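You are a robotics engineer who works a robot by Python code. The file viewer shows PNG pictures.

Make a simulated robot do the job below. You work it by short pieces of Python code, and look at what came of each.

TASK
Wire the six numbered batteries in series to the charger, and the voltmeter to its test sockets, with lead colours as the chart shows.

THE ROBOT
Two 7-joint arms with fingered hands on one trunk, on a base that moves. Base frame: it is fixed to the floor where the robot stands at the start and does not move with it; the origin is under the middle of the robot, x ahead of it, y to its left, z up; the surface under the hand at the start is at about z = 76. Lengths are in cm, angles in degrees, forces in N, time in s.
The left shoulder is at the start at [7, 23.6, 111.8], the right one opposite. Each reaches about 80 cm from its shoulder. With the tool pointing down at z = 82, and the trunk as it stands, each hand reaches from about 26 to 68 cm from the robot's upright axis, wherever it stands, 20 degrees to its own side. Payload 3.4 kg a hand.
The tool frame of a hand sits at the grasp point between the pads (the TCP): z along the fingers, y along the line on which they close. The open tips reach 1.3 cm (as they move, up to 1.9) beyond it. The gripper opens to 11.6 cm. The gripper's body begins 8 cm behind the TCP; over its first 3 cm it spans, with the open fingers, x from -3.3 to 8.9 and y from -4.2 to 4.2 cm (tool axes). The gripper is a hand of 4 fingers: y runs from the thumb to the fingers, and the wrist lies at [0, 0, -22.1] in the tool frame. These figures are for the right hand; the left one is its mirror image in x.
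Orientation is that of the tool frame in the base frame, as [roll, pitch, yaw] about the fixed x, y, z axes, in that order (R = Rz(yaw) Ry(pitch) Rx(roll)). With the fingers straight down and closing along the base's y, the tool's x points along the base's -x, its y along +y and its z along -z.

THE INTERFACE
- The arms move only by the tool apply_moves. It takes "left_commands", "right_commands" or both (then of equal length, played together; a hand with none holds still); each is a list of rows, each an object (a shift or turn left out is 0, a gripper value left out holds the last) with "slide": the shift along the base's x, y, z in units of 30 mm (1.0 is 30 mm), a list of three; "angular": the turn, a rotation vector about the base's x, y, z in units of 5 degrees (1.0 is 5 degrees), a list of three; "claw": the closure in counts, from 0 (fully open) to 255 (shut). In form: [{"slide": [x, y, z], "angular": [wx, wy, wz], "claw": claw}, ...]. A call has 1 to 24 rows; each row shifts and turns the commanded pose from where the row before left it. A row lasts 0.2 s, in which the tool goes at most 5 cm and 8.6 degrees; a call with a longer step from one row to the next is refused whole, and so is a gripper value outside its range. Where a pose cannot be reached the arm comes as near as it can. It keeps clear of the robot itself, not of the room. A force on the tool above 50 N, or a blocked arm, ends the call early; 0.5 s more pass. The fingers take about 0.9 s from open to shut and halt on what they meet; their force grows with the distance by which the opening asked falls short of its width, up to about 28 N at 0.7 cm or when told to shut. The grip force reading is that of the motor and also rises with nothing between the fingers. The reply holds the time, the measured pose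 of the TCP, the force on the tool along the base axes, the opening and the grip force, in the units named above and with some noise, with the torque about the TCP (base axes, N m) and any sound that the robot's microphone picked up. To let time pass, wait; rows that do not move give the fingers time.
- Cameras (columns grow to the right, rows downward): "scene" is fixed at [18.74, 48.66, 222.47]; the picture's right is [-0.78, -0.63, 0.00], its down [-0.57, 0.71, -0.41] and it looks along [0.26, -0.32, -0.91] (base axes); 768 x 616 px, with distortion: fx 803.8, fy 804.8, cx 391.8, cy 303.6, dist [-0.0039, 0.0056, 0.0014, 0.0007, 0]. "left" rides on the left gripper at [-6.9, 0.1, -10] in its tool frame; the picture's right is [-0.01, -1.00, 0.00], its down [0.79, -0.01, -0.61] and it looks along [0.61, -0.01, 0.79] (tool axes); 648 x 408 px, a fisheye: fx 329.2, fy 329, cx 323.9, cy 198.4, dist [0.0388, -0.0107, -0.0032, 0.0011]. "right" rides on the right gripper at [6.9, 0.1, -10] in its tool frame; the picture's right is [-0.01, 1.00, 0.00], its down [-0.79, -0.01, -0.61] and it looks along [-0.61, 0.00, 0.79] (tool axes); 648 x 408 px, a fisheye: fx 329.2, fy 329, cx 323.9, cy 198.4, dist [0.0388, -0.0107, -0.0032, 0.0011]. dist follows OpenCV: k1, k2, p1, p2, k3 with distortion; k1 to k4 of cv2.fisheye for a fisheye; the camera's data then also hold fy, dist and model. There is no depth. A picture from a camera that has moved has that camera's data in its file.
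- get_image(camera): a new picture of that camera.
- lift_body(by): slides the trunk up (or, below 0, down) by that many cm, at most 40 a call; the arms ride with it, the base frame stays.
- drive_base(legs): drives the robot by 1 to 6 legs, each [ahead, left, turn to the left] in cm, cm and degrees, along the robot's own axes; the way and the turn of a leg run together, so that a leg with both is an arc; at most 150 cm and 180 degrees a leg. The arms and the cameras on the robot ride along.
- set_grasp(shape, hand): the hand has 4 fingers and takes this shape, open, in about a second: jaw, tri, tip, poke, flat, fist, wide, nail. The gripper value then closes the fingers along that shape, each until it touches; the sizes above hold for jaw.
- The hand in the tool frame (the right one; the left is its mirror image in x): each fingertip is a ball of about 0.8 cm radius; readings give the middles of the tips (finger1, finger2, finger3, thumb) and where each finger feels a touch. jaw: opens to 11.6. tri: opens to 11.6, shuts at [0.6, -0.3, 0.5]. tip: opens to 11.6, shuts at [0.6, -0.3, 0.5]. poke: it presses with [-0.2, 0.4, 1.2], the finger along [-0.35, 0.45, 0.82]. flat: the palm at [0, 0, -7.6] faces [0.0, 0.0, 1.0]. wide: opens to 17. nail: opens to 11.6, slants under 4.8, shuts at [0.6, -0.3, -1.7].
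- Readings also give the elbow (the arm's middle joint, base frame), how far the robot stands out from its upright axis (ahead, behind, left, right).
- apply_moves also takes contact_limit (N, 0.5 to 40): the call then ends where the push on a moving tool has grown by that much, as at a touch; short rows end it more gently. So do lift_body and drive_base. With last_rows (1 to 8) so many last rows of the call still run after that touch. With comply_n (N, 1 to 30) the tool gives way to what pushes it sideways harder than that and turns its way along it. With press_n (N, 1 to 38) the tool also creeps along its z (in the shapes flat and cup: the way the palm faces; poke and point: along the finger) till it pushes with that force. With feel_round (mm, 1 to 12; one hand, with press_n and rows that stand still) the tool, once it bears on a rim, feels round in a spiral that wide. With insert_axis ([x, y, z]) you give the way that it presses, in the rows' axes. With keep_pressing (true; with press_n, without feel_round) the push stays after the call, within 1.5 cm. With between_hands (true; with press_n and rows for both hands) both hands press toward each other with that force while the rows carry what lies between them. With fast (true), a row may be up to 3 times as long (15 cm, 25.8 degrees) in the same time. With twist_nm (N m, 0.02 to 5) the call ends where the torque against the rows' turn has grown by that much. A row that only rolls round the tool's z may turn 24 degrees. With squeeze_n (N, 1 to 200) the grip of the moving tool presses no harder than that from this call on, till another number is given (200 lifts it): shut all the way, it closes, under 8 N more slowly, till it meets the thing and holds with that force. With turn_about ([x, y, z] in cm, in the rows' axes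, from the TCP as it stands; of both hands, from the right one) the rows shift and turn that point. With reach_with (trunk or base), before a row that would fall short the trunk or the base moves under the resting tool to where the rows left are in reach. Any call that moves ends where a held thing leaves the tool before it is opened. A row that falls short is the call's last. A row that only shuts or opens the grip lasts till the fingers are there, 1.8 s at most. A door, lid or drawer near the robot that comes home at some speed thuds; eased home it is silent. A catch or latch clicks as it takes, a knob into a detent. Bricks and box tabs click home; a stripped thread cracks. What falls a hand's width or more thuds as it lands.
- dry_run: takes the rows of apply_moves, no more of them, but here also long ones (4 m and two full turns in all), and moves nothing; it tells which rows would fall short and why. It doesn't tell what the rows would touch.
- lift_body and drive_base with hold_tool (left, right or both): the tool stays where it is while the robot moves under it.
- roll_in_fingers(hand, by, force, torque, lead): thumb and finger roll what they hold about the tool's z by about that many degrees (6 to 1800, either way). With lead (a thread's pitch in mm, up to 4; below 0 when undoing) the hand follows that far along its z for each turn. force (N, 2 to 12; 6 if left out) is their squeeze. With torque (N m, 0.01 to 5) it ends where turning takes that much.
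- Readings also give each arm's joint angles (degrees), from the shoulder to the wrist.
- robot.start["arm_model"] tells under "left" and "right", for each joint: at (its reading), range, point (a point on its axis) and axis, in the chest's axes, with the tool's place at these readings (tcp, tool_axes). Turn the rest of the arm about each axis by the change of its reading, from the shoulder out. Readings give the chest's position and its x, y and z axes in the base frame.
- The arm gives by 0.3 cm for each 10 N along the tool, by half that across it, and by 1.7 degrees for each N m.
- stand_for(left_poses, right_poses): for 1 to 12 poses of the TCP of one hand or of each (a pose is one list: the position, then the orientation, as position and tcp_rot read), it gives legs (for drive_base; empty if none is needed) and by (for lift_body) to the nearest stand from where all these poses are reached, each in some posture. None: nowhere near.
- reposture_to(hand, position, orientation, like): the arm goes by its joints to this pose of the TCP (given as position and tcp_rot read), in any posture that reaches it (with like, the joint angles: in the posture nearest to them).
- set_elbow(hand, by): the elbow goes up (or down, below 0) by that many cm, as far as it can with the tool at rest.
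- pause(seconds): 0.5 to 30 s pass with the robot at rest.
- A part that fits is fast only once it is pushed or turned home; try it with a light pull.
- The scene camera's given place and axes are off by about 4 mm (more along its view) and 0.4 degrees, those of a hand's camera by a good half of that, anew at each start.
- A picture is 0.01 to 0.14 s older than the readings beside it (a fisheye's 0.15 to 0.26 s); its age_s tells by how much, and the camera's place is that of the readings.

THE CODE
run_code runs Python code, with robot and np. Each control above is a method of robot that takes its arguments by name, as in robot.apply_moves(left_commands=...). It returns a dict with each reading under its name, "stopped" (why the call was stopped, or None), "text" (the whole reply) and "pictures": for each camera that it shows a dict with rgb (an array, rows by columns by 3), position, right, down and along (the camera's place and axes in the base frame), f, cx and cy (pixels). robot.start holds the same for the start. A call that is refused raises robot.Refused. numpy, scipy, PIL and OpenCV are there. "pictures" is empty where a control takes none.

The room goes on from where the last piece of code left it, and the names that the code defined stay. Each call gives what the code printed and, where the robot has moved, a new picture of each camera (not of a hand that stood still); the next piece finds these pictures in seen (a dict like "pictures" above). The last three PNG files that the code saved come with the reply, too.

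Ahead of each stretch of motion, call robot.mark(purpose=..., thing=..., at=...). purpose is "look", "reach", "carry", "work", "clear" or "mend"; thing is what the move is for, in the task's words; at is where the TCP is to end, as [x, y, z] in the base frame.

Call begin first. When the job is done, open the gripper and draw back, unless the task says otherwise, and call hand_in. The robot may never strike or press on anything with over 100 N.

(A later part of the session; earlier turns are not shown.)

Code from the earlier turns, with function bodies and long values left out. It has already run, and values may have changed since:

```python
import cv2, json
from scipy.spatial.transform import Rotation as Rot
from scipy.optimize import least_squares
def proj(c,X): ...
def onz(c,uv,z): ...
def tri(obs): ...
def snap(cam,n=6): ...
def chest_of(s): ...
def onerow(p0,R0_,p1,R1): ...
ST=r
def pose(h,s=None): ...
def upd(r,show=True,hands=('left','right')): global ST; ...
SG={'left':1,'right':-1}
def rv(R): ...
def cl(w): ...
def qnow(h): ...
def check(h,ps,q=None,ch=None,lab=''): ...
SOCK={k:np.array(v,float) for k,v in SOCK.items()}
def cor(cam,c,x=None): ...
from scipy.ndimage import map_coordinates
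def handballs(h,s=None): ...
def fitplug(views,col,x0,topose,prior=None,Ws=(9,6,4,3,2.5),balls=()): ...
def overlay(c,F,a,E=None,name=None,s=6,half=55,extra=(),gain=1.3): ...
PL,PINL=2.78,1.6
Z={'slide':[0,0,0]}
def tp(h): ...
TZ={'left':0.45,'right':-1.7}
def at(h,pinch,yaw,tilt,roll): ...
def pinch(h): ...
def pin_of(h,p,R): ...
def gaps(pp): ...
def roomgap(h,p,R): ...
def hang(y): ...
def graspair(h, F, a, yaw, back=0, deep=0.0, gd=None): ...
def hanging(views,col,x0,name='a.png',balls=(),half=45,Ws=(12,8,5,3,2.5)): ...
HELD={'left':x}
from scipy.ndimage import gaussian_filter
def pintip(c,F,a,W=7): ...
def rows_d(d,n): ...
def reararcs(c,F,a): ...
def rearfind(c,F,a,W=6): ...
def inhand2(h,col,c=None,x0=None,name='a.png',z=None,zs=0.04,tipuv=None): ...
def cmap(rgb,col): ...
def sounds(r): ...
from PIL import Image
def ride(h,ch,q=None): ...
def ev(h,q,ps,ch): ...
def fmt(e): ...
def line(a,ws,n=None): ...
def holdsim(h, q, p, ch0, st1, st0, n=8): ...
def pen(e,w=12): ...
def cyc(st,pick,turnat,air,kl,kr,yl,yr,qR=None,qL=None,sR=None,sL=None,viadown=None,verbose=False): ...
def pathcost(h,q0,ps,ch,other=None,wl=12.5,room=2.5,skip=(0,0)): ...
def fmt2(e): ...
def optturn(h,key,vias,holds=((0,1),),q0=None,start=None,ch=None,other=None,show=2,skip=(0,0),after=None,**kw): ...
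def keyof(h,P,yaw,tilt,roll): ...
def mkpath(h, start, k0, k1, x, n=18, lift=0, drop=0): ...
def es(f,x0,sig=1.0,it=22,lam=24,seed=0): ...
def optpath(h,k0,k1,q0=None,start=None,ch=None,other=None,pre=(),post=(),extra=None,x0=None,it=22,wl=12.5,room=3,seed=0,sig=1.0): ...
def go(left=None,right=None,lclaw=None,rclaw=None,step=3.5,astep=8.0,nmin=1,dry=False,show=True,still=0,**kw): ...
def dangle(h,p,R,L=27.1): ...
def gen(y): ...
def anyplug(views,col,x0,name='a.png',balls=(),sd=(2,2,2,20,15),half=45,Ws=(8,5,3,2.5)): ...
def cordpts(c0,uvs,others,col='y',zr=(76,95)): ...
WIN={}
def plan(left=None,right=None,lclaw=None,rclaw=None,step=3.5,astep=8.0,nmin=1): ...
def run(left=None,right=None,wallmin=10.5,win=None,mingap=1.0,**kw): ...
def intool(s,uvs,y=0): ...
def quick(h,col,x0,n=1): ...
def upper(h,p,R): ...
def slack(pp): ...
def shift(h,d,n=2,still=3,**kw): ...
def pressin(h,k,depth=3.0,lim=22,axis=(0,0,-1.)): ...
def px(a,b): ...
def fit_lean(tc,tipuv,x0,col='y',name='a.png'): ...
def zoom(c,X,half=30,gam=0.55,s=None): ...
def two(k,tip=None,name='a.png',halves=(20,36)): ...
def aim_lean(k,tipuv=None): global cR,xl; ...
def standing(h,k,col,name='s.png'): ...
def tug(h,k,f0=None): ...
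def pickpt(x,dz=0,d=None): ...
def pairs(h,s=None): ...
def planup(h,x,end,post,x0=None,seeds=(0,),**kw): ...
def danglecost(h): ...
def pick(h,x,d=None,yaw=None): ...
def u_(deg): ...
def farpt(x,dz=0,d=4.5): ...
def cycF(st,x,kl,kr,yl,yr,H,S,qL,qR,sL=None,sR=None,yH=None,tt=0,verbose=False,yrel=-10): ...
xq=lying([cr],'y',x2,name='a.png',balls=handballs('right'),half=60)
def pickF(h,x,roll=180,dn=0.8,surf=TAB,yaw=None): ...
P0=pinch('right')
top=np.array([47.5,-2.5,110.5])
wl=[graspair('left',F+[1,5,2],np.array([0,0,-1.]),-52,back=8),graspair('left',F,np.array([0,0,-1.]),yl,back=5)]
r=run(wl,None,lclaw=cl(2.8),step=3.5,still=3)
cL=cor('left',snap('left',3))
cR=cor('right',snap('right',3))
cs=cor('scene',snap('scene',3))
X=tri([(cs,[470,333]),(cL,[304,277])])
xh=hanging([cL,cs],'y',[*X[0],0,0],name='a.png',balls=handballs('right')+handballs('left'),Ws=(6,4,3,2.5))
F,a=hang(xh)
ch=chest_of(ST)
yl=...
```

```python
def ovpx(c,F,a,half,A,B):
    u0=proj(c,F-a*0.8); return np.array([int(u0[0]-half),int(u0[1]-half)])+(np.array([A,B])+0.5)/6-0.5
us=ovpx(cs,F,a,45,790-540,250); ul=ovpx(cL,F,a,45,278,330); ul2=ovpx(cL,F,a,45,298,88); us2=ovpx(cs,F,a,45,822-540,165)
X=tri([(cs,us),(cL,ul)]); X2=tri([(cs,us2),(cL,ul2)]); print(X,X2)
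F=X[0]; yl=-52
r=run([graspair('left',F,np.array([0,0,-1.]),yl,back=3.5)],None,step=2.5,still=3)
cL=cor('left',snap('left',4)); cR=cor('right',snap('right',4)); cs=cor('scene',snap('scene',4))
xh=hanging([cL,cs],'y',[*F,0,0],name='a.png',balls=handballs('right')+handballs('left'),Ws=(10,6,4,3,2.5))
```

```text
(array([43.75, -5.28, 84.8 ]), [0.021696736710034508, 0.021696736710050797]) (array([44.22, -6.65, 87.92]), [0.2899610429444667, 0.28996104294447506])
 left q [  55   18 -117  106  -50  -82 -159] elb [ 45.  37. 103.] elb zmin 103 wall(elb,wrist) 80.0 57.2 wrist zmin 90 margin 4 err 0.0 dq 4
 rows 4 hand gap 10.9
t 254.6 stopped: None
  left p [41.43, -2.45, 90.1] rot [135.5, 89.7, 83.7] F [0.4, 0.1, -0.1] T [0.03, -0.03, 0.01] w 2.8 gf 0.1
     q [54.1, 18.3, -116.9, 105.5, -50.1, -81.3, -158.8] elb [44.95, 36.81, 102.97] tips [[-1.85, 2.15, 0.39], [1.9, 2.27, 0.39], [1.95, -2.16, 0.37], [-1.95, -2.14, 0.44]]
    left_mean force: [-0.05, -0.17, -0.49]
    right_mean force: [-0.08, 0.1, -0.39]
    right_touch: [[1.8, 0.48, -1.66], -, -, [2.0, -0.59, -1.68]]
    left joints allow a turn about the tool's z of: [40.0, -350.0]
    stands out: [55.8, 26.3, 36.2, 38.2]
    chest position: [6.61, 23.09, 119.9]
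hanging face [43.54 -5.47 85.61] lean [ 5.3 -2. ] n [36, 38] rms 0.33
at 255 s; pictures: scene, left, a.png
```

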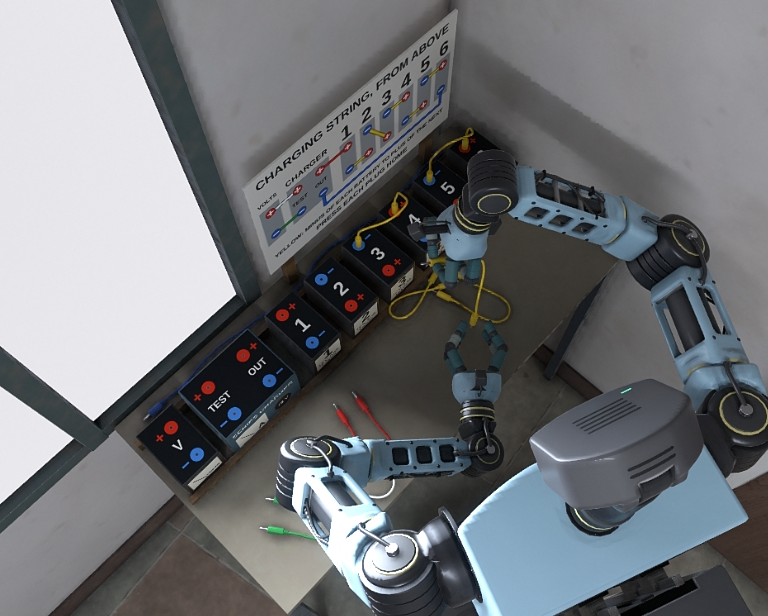

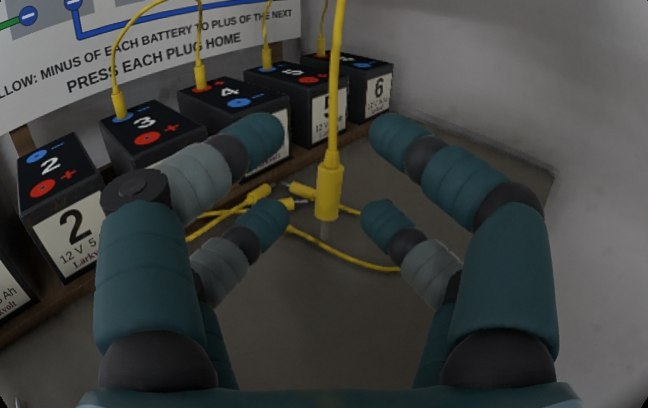

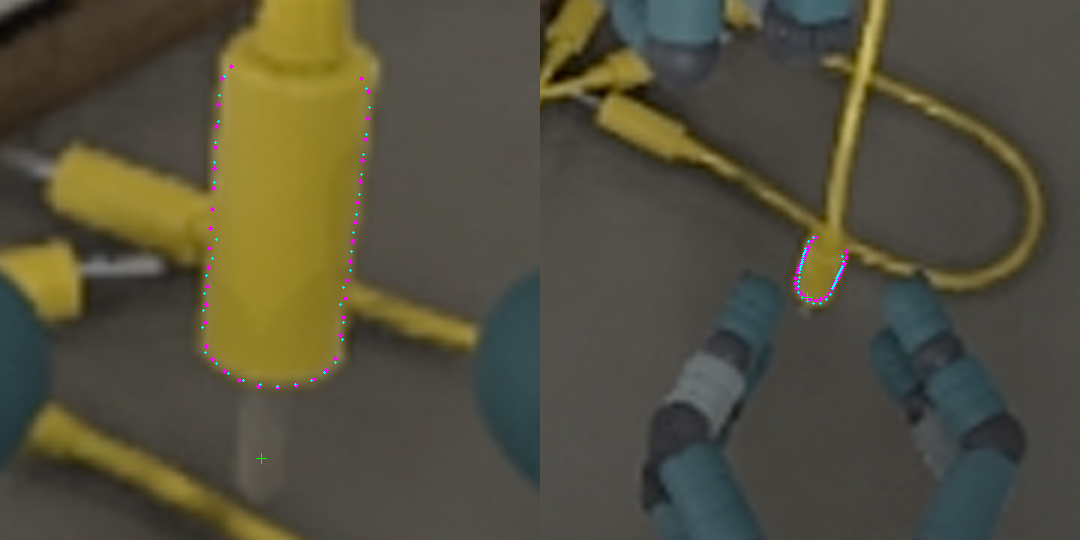

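```python
def hang2(views,col,x0,name='a.png',balls=None,Ws=(10,6,4),pts=(),use=(0,),W=9,half=45):
    balls=handballs('left')+handballs('right') if balls is None else balls; x0=np.array(x0,float); pr=lambda y:(y-x0)/[3,3,3,25,25]
    def prp(y):
        F,a=hang(y); return np.concatenate([pr(y)]+[np.tile((proj(views[i],F+a*t)-uv)/0.8,4) for i,t,uv in pts])
    x,E,s=fitplug(views,col,x0,hang,prior=prp,balls=balls,Ws=Ws); info=[]
    for it,w in enumerate((W,3)):
        F,a=hang(x); cons=[]; info=[]
        for i in use:
            c=views[i]; uv,u,t,q=rearfind(c,F,a,w); pu,pq=pintip(c,F,a,w); cons.append((c,uv,u,q,pu,pq)); info.append('rear %.1f q %.2f pin %s q %.1f'%(t,q,(pu-proj(c,F+a*(PINL-0.2))).round(1),pq))
        def pr2(y):
            F,a=hang(y); r=[prp(y)]
            for c,uv,u,q,pu,pq in cons:
                if q>0.08: r.append(np.tile([(proj(c,reararcs(c,F,a)[0][5])-uv)@u/0.7],6))
                if pq>1.5: r.append(np.tile((proj(c,F+a*(PINL-0.2))-pu)/0.9,3))
            return np.concatenate(r)
        x=least_squares(lambda y:np.r_[pr2(y),np.concatenate([np.tile((proj(c,hang(y)[0])-proj(c,F))/0.6,3) for c in views])],x).x
        x,E,s=fitplug(views,col,x,hang,prior=pr2,balls=balls,Ws=(4,3,2.5))
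    F,a=hang(x); print('hanging face',F,'lean',x[3:].round(1),'sleeve',F-a*3.55,'n',[len(e[0]) for e in E],'rms %.2f'%(0.6*np.sqrt(np.mean(s.fun**2))),info)
    ims=[]
    for c,e in zip(views,E):
        im=overlay(c,F,a,e,half=half); u0=proj(c,F-a*0.8); o=np.array([int(u0[0]-half),int(u0[1]-half)])
        for uv in proj(c,reararcs(c,F,a)[0][::2]): cv2.circle(im,tuple(int(round(v)) for v in (uv-o+0.5)*6-0.5),1,(255,0,0),-1)
        ims.append(im)
    if name: Image.fromarray(np.hstack(ims)).save(name)
    return x
xh=hang2([cL,cs],'y',xh)
```

```text
hanging face [43.36 -5.22 85.75] lean [-4.6 12.9] sleeve [43.63 -6.01 89.2 ] n [36, 38] rms 0.34 ['rear -0.4 q 0.16 pin [0. 3.] q 1.3']
at 255 s; pictures: a.png
```

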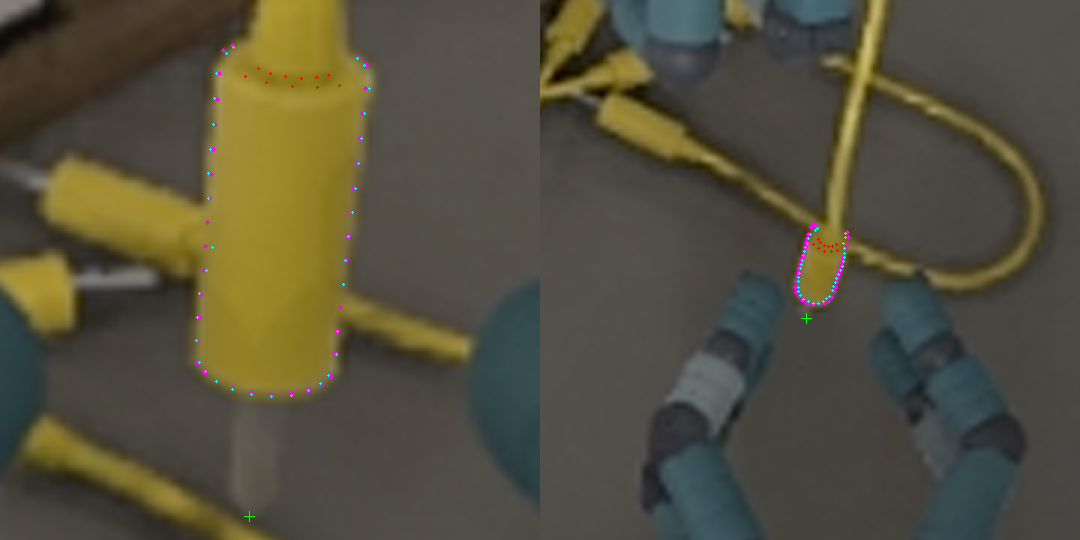

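```python
def sleeve_in_tool(h,x):
    p_,R_=pose(h); F,a=hang(x); at_=R_.T@a; S_=R_.T@(F-a*3.55-p_); print(h,'sleeve in tool',S_.round(2),'upper pair: cord line at',(S_-at_*3.8).round(2)); return S_
F,a=hang(xh); GD=3.55
r=run([graspair('left',F,a,yl,back=2),graspair('left',F,a,yl)],None,lclaw=lambda u:cl(2.8 if u<0.7 else 2.2),step=1.8,astep=6,still=3)
cL=cor('left',snap('left',4)); cs=cor('scene',snap('scene',4))
xh2=hang2([cL,cs],'y',xh,Ws=(6,4),W=5); S_=sleeve_in_tool('left',xh2); sleeve_in_tool('left',xh)
x1=hang2([cL],'y',xh,Ws=(6,4),W=5,name=None); sleeve_in_tool('left',x1)
```

```text
left q [  64   15 -113  107  -25  -77 -169] elb [ 47.  34. 107.] elb zmin 104 wall(elb,wrist) 77.9 53.6 wrist zmin 90 margin 2 err 0.0 dq 8
 rows 4 hand gap 10.2
t 256.1 stopped: None
  left p [43.47, -5.96, 91.02] rot [162.0, 76.7, 110.2] F [-0.3, -0.2, -0.6] T [0.0, 0.03, -0.02] w 2.14 gf 0.2
     q [66.4, 13.9, -115.7, 107.5, -24.3, -77.5, -166.1] elb [46.82, 33.41, 107.77] tips [[-1.88, 1.82, 0.43], [1.92, 1.86, 0.47], [1.91, -1.84, 0.47], [-1.89, -1.93, 0.5]]
    left_mean force: [0.23, -0.22, -0.53]
    right_mean force: [-0.14, -0.31, -0.09]
    right_touch: [[1.83, 0.5, -1.8], -, -, [1.88, -0.68, -1.65]]
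    left joints allow a turn about the tool's z of: [40.0, -310.0]
    stands out: [55.8, 26.3, 33.8, 38.2]
    chest position: [6.49, 23.15, 120.06]
hanging face [43.36 -5.14 86.03] lean [-1.1  8.1] sleeve [43.43 -5.64 89.54] n [37, 38] rms 0.38 ['rear -0.2 q 0.41 pin [0.  0.2] q 1.5']
left sleeve in tool [1.51 0.06 0.05] upper pair: cord line at [-2.27  0.06 -0.32]
left sleeve in tool [ 1.75 -0.03  0.53] upper pair: cord line at [-2.05 -0.05  0.55]
hanging face [43.42 -5.19 85.87] lean [-1.4  8.5] sleeve [43.5  -5.71 89.38] n [36] rms 0.28 ['rear -0.2 q 0.42 pin [ 0.5 -0.2] q 1.6']
left sleeve in tool [1.65 0.06 0.19] upper pair: cord line at [-2.14  0.05 -0.15]
at 256 s; pictures: scene, left, a.png
```

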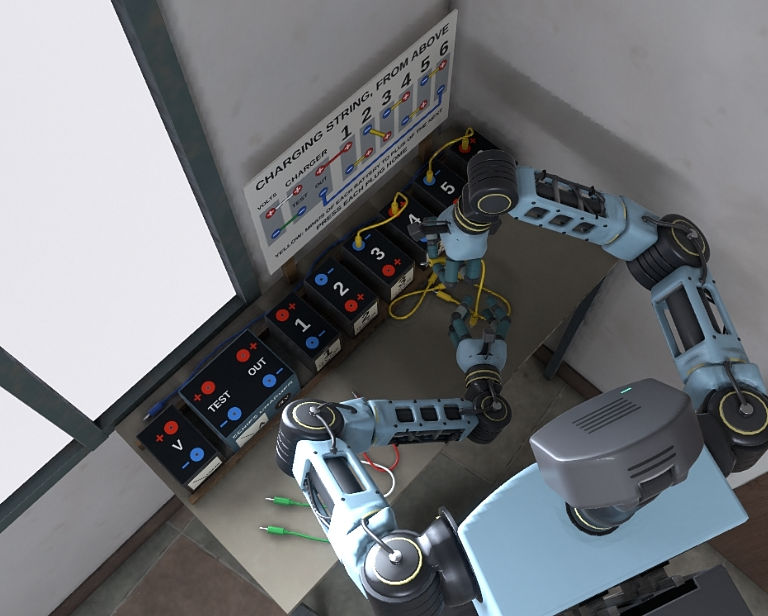

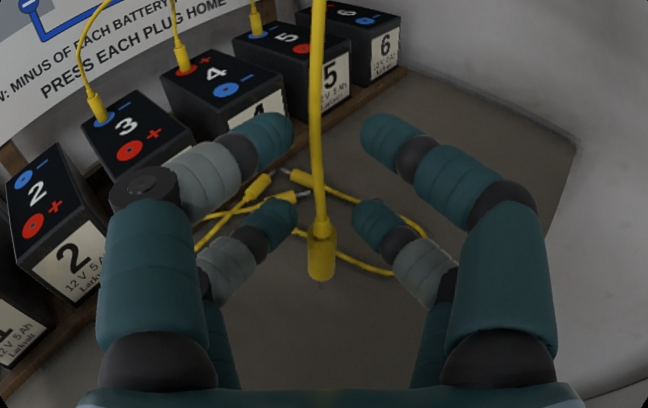

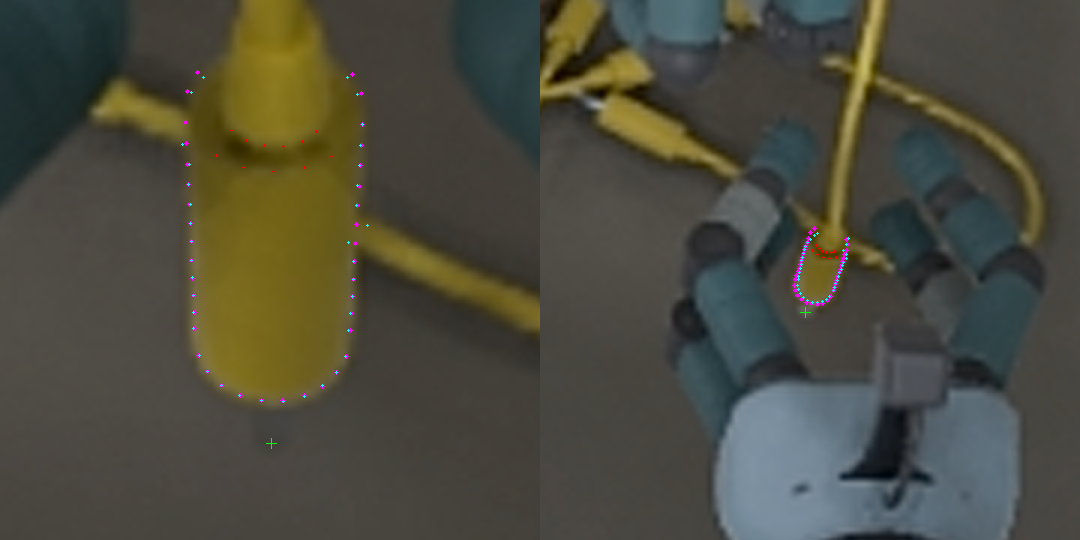

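```python
def tipsview(c,h,x,name='b.png',half=24,s=15):
    p_,R_=pose(h); F,a=hang(x); u0=proj(c,F-a*3.55); o=np.array([int(u0[0]-half),int(u0[1]-half)])
    im=cv2.resize((255*(c['rgb']/255.)**0.65).astype(np.uint8)[o[1]:o[1]+2*half,o[0]:o[0]+2*half],None,fx=s,fy=s,interpolation=cv2.INTER_CUBIC); g=lambda uv:tuple(int(round(v)) for v in (uv-o+0.5)*s-0.5)
    for t in np.array(ST[h+'_fingertips']):
        X=p_+R_@t; cv2.circle(im,g(proj(c,X)),int(0.8*c['f']/np.linalg.norm(X-c['position'])*s),(255,255,255),1)
    for t in (0,2.75,3.55,7.35): cv2.drawMarker(im,g(proj(c,F-a*t)),(255,0,255),0,8,1)
    for sx in (1,-1): cv2.drawMarker(im,g(proj(c,p_+R_@np.array([1.9*sx,0,TZ[h]]))),(0,255,0),1,10,1)
    Image.fromarray(im).save(name)
cs=cor('scene',snap('scene',16)); tipsview(cs,'left',xh2)
```

```text
at 256 s; pictures: b.png
```

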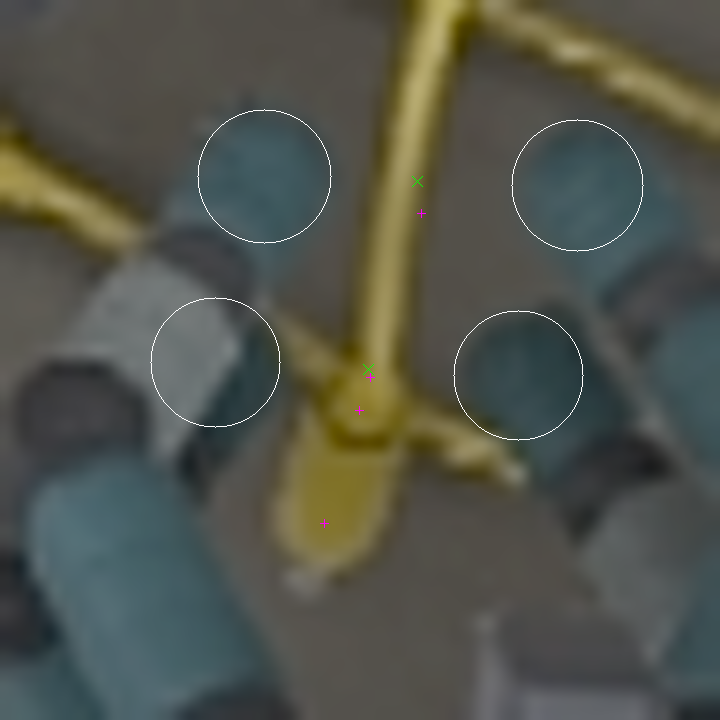

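```python
xh3=np.array([43.39,-5.2,85.8,-1.8,9.3]); F,a=hang(xh3)
w=graspair('left',F,a,yl); p_,R_=pose('left')
r=upd(robot.apply_moves(left_commands=[onerow(p_,R_,*w),{'claw':255}]+[Z]*3,squeeze_n=15),False); print(pairs('left'),r.get('left_touch'),r['left_fingertips'],r.get('right_touch'),sounds(r))
HELD['left'],tc=inhand2('left','y',x0=[3.55,0,0.5,0,0]); overlay(tc,*tp('left')(HELD['left']),None,'a.png',half=60)
```

```text
(1.74, 1.7) [None, [2.03, 0.31, 0.67], [1.91, -0.32, 0.59], None] [[-1.95, 0.69, 0.63], [1.87, 0.94, 0.64], [1.93, -0.8, 0.61], [-1.85, -1.01, 0.57]] [[1.81, 0.52, -1.68], None, None, [1.87, -0.6, -1.65]] []
left in hand: d 3.57 y -0.06 z 0.62 yaw 2.5 pitch -0.3 tip [7.07 0.17 0.6 ] (outline only [6.99 0.17 0.49] ) n 30 rms 0.43 rear shift 1.4 q 0.28 pin off [ 0.75 -0.75] q 1.9
at 258 s; pictures: scene, left, a.png
```

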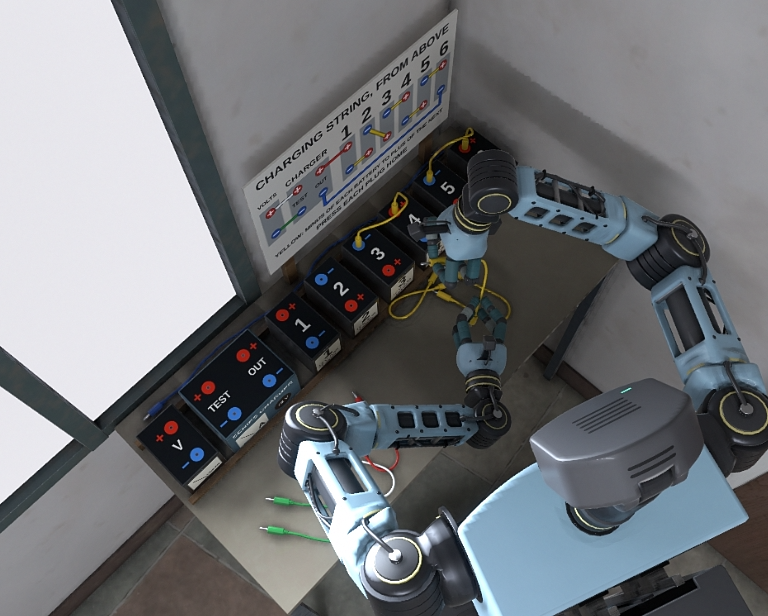

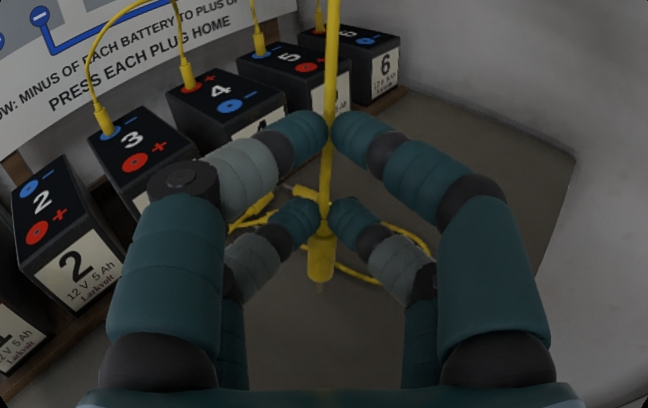

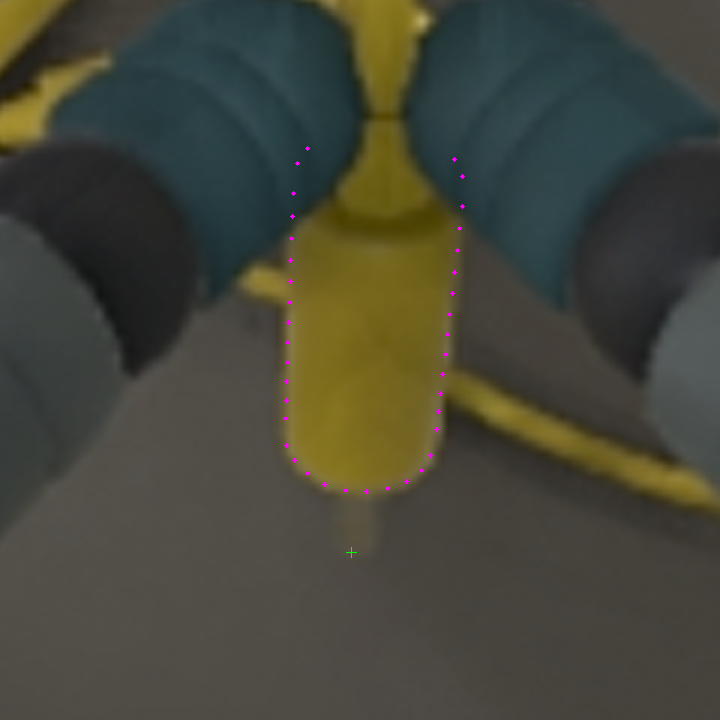

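```python
def slackF(pp):
    n=len(next(iter(pp.values()))); L_=pp.get('left',[pose('left')]*n); R_=pp.get('right',[pose('right')]*n)
    return np.array([np.linalg.norm(upper('left',*a)-pin_of('right',*b)) for a,b in zip(L_,R_)])
def findswap(S,yl,yrel,rel=(1.5,-8.5,-7),n=250,seed=0):
    rng=np.random.default_rng(seed); S=np.array(S,float); P0=pinch('right'); L0=pinch('left'); R0=pose('right')[1]; end=at('right',S+rel,yrel,15,180); le=at('left',S,yl,90,180); res=[]
    for i in range(n):
        v=(P0+S+rel)/2+rng.normal(0,1,3)*[3,4,3]+[1,-3,2]; Rm=Rot.from_rotvec(rv(end[1]@R0.T)*rng.uniform(0.3,0.7)).as_matrix()@R0
        wr=[(v-Rm@np.array([-1.9,0,TZ['right']]),Rm),end]; win={'left':(rng.choice([0,0.1,0.2,0.3]),1)}
        WIN.update(win); out,pp,k=plan([le],wr,step=2.6,astep=7); WIN.clear()
        g=gaps(pp).min(); s=slackF(pp).max(); ln=np.linalg.norm(v-P0)+np.linalg.norm(S+rel-v)
        res.append((ln*0.3+k*0.3+max(0,3-g)*10+max(0,s-18.8)*10,wr,win,g,s,k,v))
    res.sort(key=lambda x:x[0]); b=res[0]; print('gap %.1f slack %.1f rows %d via %s'%(b[3],b[4],b[5],b[6].round(1)),b[2]); return [le],b[1],b[2]
S=np.array([52,-11,103.]); wl,wr,win=findswap(S,-52,-20)
WIN.update(win); out,pp,n=plan(wl,wr,step=2.6,astep=7); WIN.clear(); print(gaps(pp).round(1),slackF(pp).round(1),[round(roomgap('right',*x),1) for x in pp['right']]); check('left',pp['left']); check('right',pp['right'])
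```

```text
gap 2.3 slack 18.2 rows 14 via [ 52.8 -19.8  98.7] {'left': (np.float64(0.3), 1)}
[10.9 10.1  9.7  9.7 10.1  9.6  7.5  5.6  4.2  3.8  3.   2.9  2.3  2.5  2.3] [18.2 16.7 15.6 14.7 14.2 12.4 11.3 10.9 11.3 12.2 11.8 11.8 12.1 12.8 13.8] [21.3, 20.7, 20.1, 19.5, 18.9, 18.4, 17.6, 16.5, 15.1, 13.7, 13.2, 12.7, 12.1, 11.6, 11.0]
 left q [  78   18 -106  104  -23  -67 -163] elb [ 49.  34. 114.] elb zmin 108 wall(elb,wrist) 77.3 50.3 wrist zmin 95 margin 8 err 0.0 dq 1
 right q [ 72  24 -65  66  60 -86 119] elb [ 20. -20. 113.] elb zmin 113 wall(elb,wrist) 20.2 23.9 wrist zmin 117 margin 14 err 0.0 dq 7
at 258 s; pictures: none, as the robot has not moved
```

```python
robot.mark(purpose='carry',thing='yellow lead for 4- to 5+',at=wl[-1][0].round(1).tolist())
r=run(wl,wr,win=win,step=2.6,astep=7,still=1); print(pairs('left'),pairs('right'),sounds(r))
cs=cor('scene',snap('scene',3)); im,_,_=zoom(cs,S+[0,-4,-3],60,gam=0.7); Image.fromarray(im).save('a.png')
```

```text
left q [  78   18 -106  104  -23  -67 -163] elb [ 49.  34. 114.] elb zmin 108 wall(elb,wrist) 77.3 50.3 wrist zmin 95 margin 8 err 0.0 dq 1
 right q [ 72  24 -65  66  60 -86 119] elb [ 20. -20. 113.] elb zmin 113 wall(elb,wrist) 20.2 23.9 wrist zmin 117 margin 14 err 0.0 dq 7
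 rows 14 hand gap 2.3
t 262.3 stopped: None
  left p [51.88, -10.71, 105.03] rot [-133.0, 89.6, 175.2] F [0.2, -0.4, 0.0] T [0.0, 0.02, 0.04] w 0.0 gf 14.9
     q [85.0, 15.5, -111.9, 104.8, -19.4, -69.6, -157.4] elb [49.43, 32.66, 116.39] tips [[-1.95, 0.69, 0.63], [1.87, 0.94, 0.64], [1.93, -0.8, 0.61], [-1.85, -1.01, 0.57]]
  right p [55.44, -20.1, 94.86] rot [-180.0, -15.0, -20.0] F [0.4, 0.2, 0.0] T [0.02, 0.02, -0.01] w 0.66 gf 5.4
     q [71.1, 24.4, -64.0, 67.6, 59.6, -86.0, 119.4] elb [19.62, -20.46, 112.75] tips [[1.86, 1.05, -1.93], [-1.85, 0.66, -1.9], [-1.89, -0.67, -1.79], [1.89, -1.22, -1.75]]
    left_touch: [-, [1.87, 0.29, 0.58], [1.86, -0.26, 0.58], -]
    right_touch: [[1.74, 0.45, -1.67], -, -, [1.92, -0.51, -1.64]]
    left joints allow a turn about the tool's z of: [60.0, -260.0]
    right joints allow a turn about the tool's z of: [90.0, -290.0]
    stands out: [69.9, 26.3, 34.4, 40.2]
    chest position: [6.52, 22.86, 120.03]
(1.74, 1.7) (1.33, 2.27) []
at 262 s; pictures: scene, right, left, a.png
```

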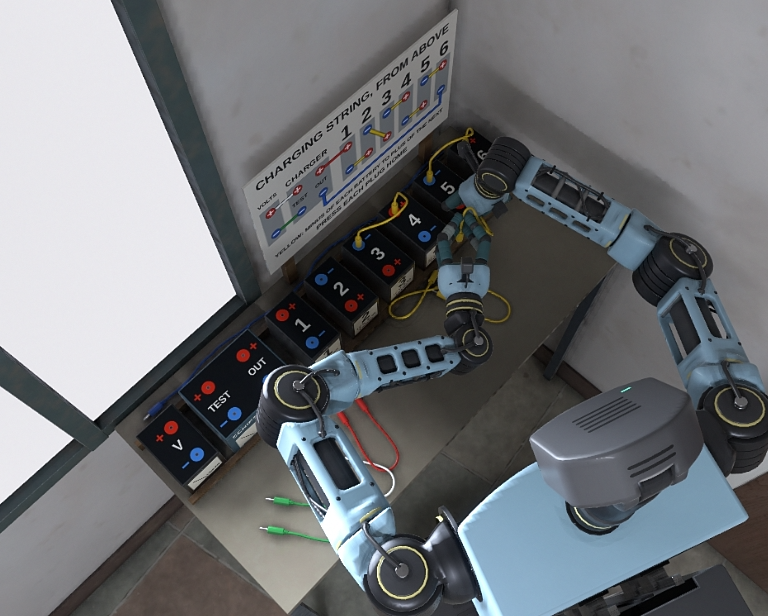

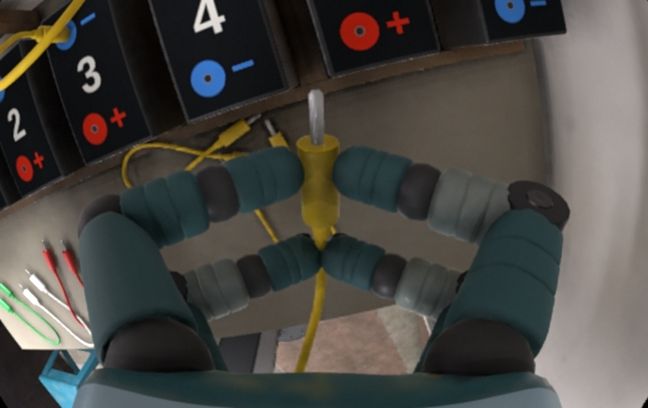

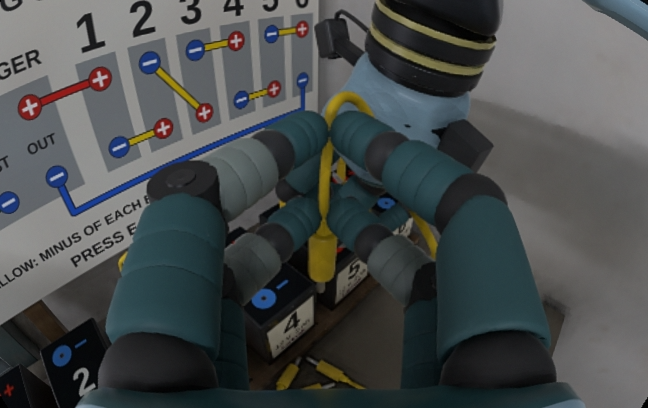

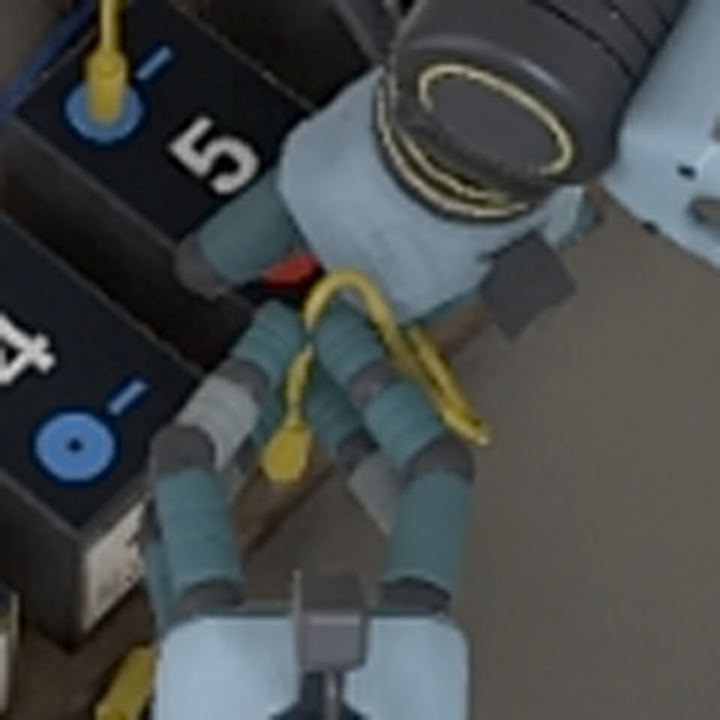

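```python
robot.mark(purpose='reach',thing='second plug of the yellow lead',at=[44,-18,96])
r=upd(robot.apply_moves(right_commands=[{'claw':cl(3.0)},Z]),False); print(sounds(r))
TZ['right']=-1.72
wr=[at('right',(52,-25,96),-10,40,180),at('right',(46,-22,95),0,75,180),at('right',(43,-17,94),3,90,180)]
r=run(None,wr,step=3,astep=8,still=3); print(sounds(r),pairs('left'))
cL=cor('left',snap('left',3)); cR=cor('right',snap('right',3)); cs=cor('scene',snap('scene',3))
Image.fromarray((255*(cL['rgb']/255.)**0.7).astype(np.uint8)).save('l.png')
```

```text
[]
 right q [-11  43 -16 115 -16   3 142] elb [ -8. -17.  99.] elb zmin 99 wall(elb,wrist) 13.8 20.6 wrist zmin 96 margin 26 err 0.0 dq 17
 rows 10 hand gap 1.9
t 266.5 stopped: None
  right p [44.8, -16.75, 96.03] rot [-13.0, -90.0, -164.1] F [-0.5, -0.5, 0.0] T [0.03, 0.02, -0.02] w 3.01 gf 0.0
     q [-10.5, 43.5, -16.5, 115.2, -8.0, 2.4, 134.5] elb [-7.74, -16.82, 99.35] tips [[1.94, 2.21, -1.72], [-1.88, 2.33, -1.86], [-1.89, -2.31, -1.8], [1.91, -2.28, -1.66]]
    left_mean force: [0.35, -0.37, -0.08]
    left_touch: [-, [1.93, 0.28, 0.57], [1.9, -0.25, 0.59], -]
    right_mean force: [-0.21, -0.11, 0.22]
    right joints allow a turn about the tool's z of: [120.0, -360.0]
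    stands out: [58.0, 26.3, 34.4, 49.6]
    chest position: [6.55, 22.99, 119.86]
[] (1.74, 1.7)
at 266 s; pictures: scene, right, left, l.png
```

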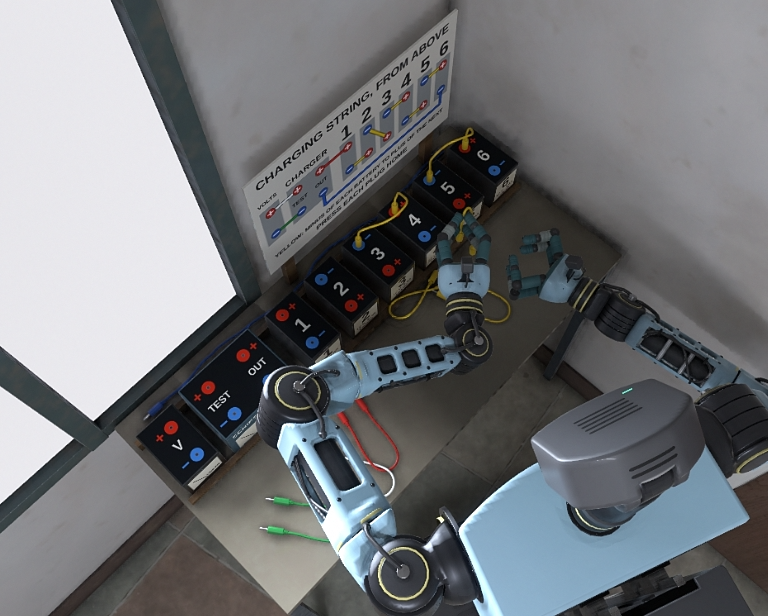

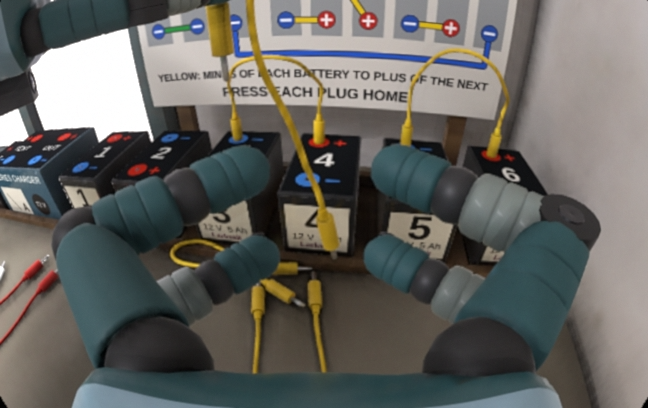

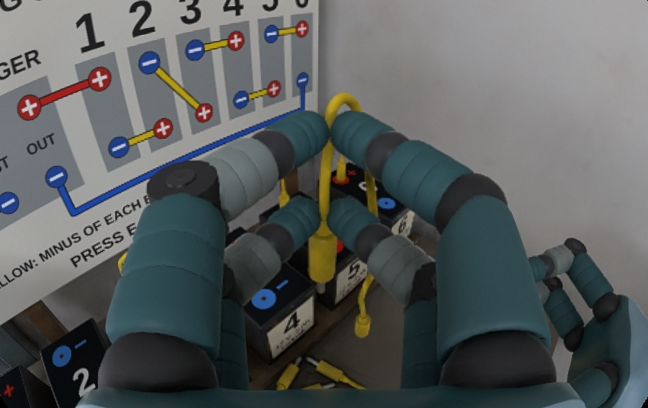

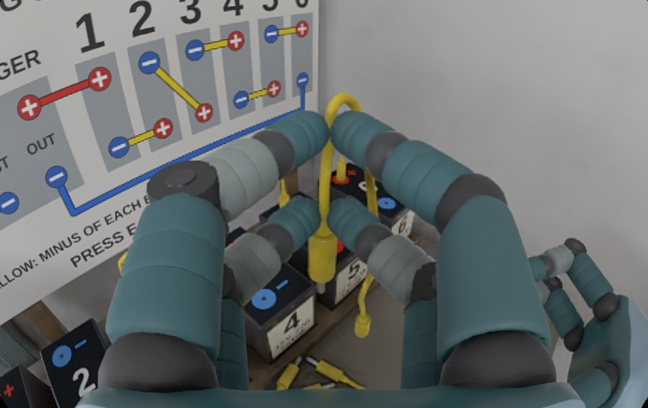

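```python
cL=cor('left',snap('left',5)); cR=cor('right',snap('right',5))
X=tri([(cR,[332,250]),(cL,[361,333])]); X2=tri([(cR,[324,208]),(cL,[364,314])]); print(X,X2); v=X[0]-X2[0]
xh=hang2([cR,cL],'y',[*X[0],*np.degrees(np.arctan(v[:2]/-v[2]))],Ws=(8,5,4),W=6)
F,a=hang(xh)
for yr in (-3,3,10):
    w=[graspair('right',F,a,yr,back=2.5),graspair('right',F,a,yr)]; out,pp,n=plan(None,w); print(yr,gaps(pp).round(1)); check('right',pp['right'])
```

```text
(array([ 52.07, -17.1 ,  85.05]), [0.010530359960064437, 0.010530359960069239]) (array([ 51.9 , -16.52,  89.22]), [0.0040827813788558735, 0.004082781378854691])
hanging face [ 52.08 -17.    85.63] lean [  4.2 -10.2] sleeve [ 51.82 -16.37  89.12] n [38, 38] rms 0.27 ['rear 0.4 q 0.10 pin [0.  0.2] q 1.7']
-3 [4.6 5.7 5.5 4.2]
 right q [  3  19 -20  90 -21  10 119] elb [  1. -10.  94.] elb zmin 94 wall(elb,wrist) 26.0 24.3 wrist zmin 89 margin 37 err 0.0 dq 10
3 [4.6 5.7 5.9 4.6]
 right q [  7  26 -26  89 -18  12 124] elb [  1. -13.  95.] elb zmin 95 wall(elb,wrist) 24.5 24.3 wrist zmin 90 margin 38 err 0.0 dq 10
10 [4.6 5.8 6.5 5.1]
 right q [ 13  33 -33  87 -15  17 129] elb [  2. -17.  97.] elb zmin 97 wall(elb,wrist) 22.9 22.7 wrist zmin 90 margin 39 err 0.0 dq 11
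at 266 s; pictures: a.png
```

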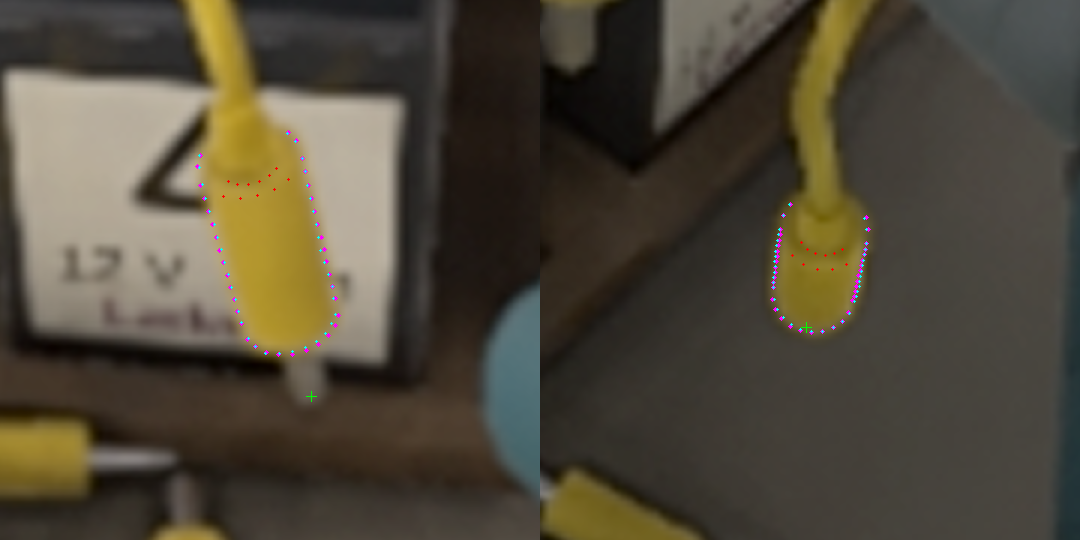

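```python
def cordat(views,col,x,dist=3.8):
    F,a=hang(x); S_=F-a*3.55; Ms=[gaussian_filter(cmap(c['rgb'],col),1.0) for c in views]; Ms=[M/np.maximum(map_coordinates(M,proj(c,F-a*1.3)[::-1,None],order=1)[0],1) for M,c in zip(Ms,views)]
    e1=np.cross(a,[0,1,0]); e1/=np.linalg.norm(e1); e2=np.cross(a,e1); P_=S_; dirn=-a; out=[]
    for k in range(4):
        C=P_+dirn*dist/4; g=np.arange(-0.5,0.51,0.04); U,V=np.meshgrid(g,g); X=C+U.ravel()[:,None]*e1+V.ravel()[:,None]*e2
        v=np.array([map_coordinates(M,proj(c,X).T[::-1],order=1) for M,c in zip(Ms,views)]); sc=np.clip(v,0,1.2).sum(0)-0.5*(U**2+V**2).ravel(); i=sc.argmax()
        dirn=0.5*dirn+0.5*(X[i]-P_)/np.linalg.norm(X[i]-P_); P_=X[i]; out.append((P_.round(2).tolist(),v[:,i].round(1).tolist()))
    print('cord',out); b=S_-P_; return S_,b/np.linalg.norm(b)
S_,b=cordat([cR,cL],'y',xh); print(a,b)
yr=3; am=(a+2*b)/3; am/=np.linalg.norm(am); Fm=S_+am*3.55
w=[graspair('right',Fm,am,yr,back=3),graspair('right',Fm,am,yr)]
r=run(None,w,rclaw=lambda u:cl(3.0 if u<0.7 else 2.2),step=2.0,astep=6,still=3)
cL=cor('left',snap('left',5)); cR=cor('right',snap('right',5))
xh2=hang2([cR,cL],'y',xh,Ws=(6,4),W=5); sleeve_in_tool('right',xh2); sleeve_in_tool('right',xh)
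```

```text
cord [([51.93, -16.19, 90.06], [1.1, 0.9]), ([51.93, -15.95, 90.97], [1.0, 0.9]), ([51.89, -15.61, 91.87], [0.8, 0.9]), ([51.85, -15.36, 92.78], [1.0, 0.9])]
[ 0.07 -0.18 -0.98] [-0.01 -0.27 -0.96]
 right q [  8  29 -28  92 -19   7 124] elb [  1. -15.  96.] elb zmin 96 wall(elb,wrist) 23.4 24.3 wrist zmin 91 margin 33 err 0.0 dq 4
 rows 6 hand gap 3.8
t 268.3 stopped: None
  right p [53.59, -15.84, 90.97] rot [88.2, -76.1, 94.7] F [0.2, 0.8, 0.6] T [-0.03, 0.01, 0.0] w 2.15 gf 0.1
     q [8.1, 28.4, -28.1, 91.1, -17.2, 7.4, 122.0] elb [1.31, -14.28, 95.93] tips [[1.85, 1.89, -1.71], [-1.9, 1.9, -1.69], [-1.84, -1.91, -1.7], [1.86, -1.95, -1.67]]
    left_mean force: [0.05, 0.42, -0.19]
    left_touch: [-, [1.9, 0.28, 0.55], [1.87, -0.29, 0.55], -]
    right_mean force: [0.79, 0.22, -0.23]
    right joints allow a turn about the tool's z of: [120.0, -340.0]
    stands out: [60.8, 26.3, 34.4, 42.9]
    chest position: [6.59, 23.0, 119.86]
hanging face [ 52.41 -17.23  85.42] lean [  3.2 -10.4] sleeve [ 52.21 -16.59  88.91] n [38, 17] rms 0.34 ['rear 0.2 q 0.09 pin [0.  0.5] q 1.7']
right sleeve in tool [-2.16  0.16 -1.43] upper pair: cord line at [ 1.63  0.38 -1.57]
right sleeve in tool [-1.89 -0.01 -1.81] upper pair: cord line at [ 1.89  0.22 -2.02]
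at 268 s; pictures: scene, right, left, a.png
```

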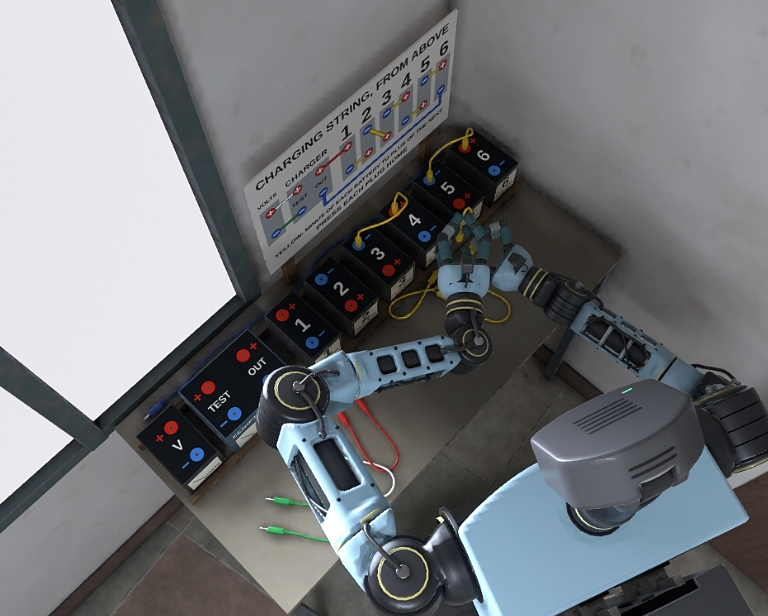

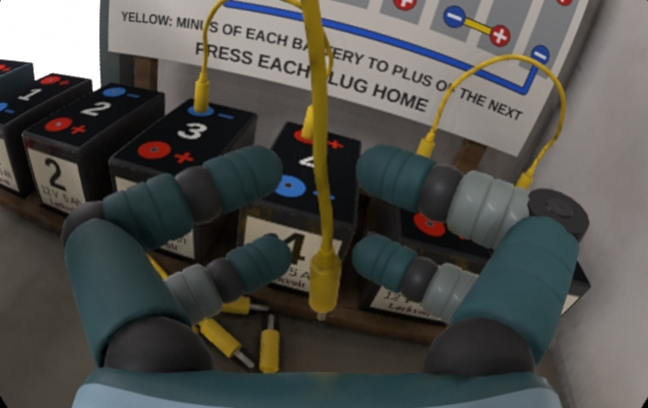

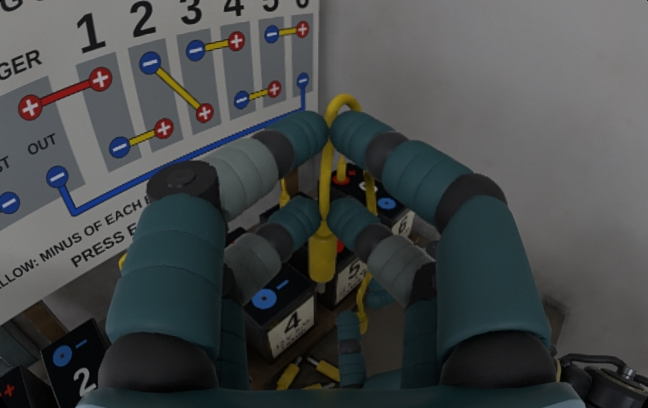

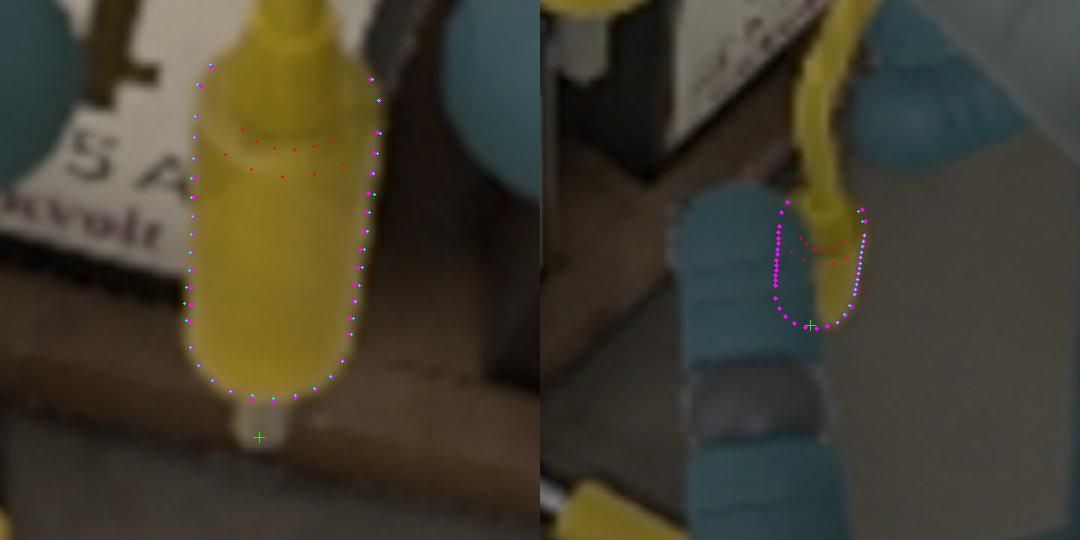

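```python
tipsview(cL,'right',xh2,half=36,s=10)
```

```text
at 268 s; pictures: b.png
```

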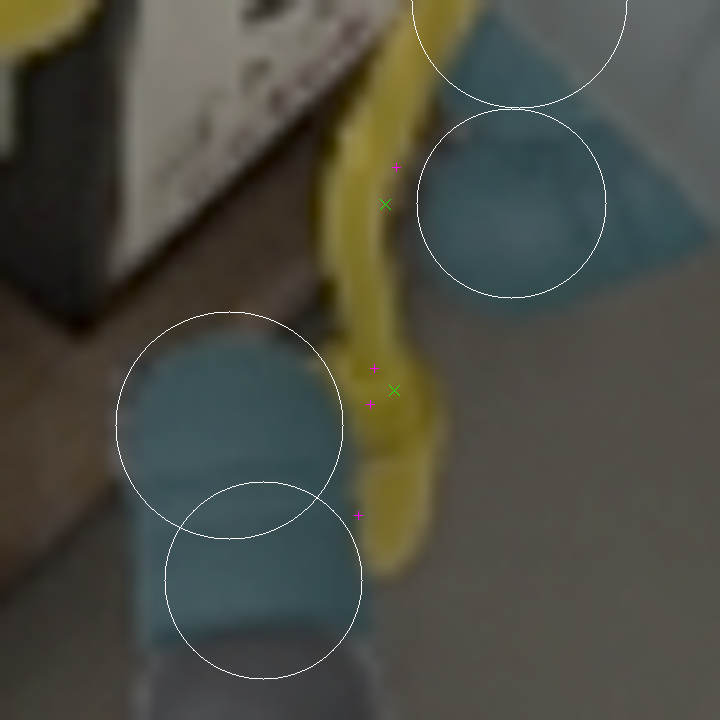

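```python
def grab(h,St,zt=None):
    zt=zt if zt is not None else (0.55 if TZ[h]>0 else -1.75); d=pose(h)[1]@(np.array(St)-[1.9*SG[h],0,zt])
    r=upd(robot.apply_moves(**{h+'_commands':rows_d(d,1)+[{'claw':255}]+[Z]*3},squeeze_n=15),False); print('moved',d.round(2),pairs(h),r.get(h+'_touch'),r[h+'_fingertips'],sounds(r)); return r
r=grab('right',[-2.18,0.15,-1.4])
HELD['right'],tc=inhand2('right','y',x0=[3.55,0,-1.7,0,0]); overlay(tc,*tp('right')(HELD['right']),None,'a.png',half=60)
```

```text
moved [ 0.36 -0.19 -0.23] (1.81, 1.61) [None, [-1.89, 0.4, -1.74], [-1.99, -0.27, -1.7], None] [[2.02, 0.95, -1.63], [-1.86, 0.97, -1.71], [-1.88, -0.84, -1.74], [1.92, -0.66, -1.63]] []
right in hand: d 3.09 y 0.10 z -1.89 yaw -3.5 pitch 1.7 tip [-6.58 -0.19 -1.75] (outline only [-6.44 -0.19 -2.01] ) n 29 rms 0.49 rear shift 6.0 q 0.20 pin off [0.  0.5] q 2.1
at 270 s; pictures: scene, right, a.png
```

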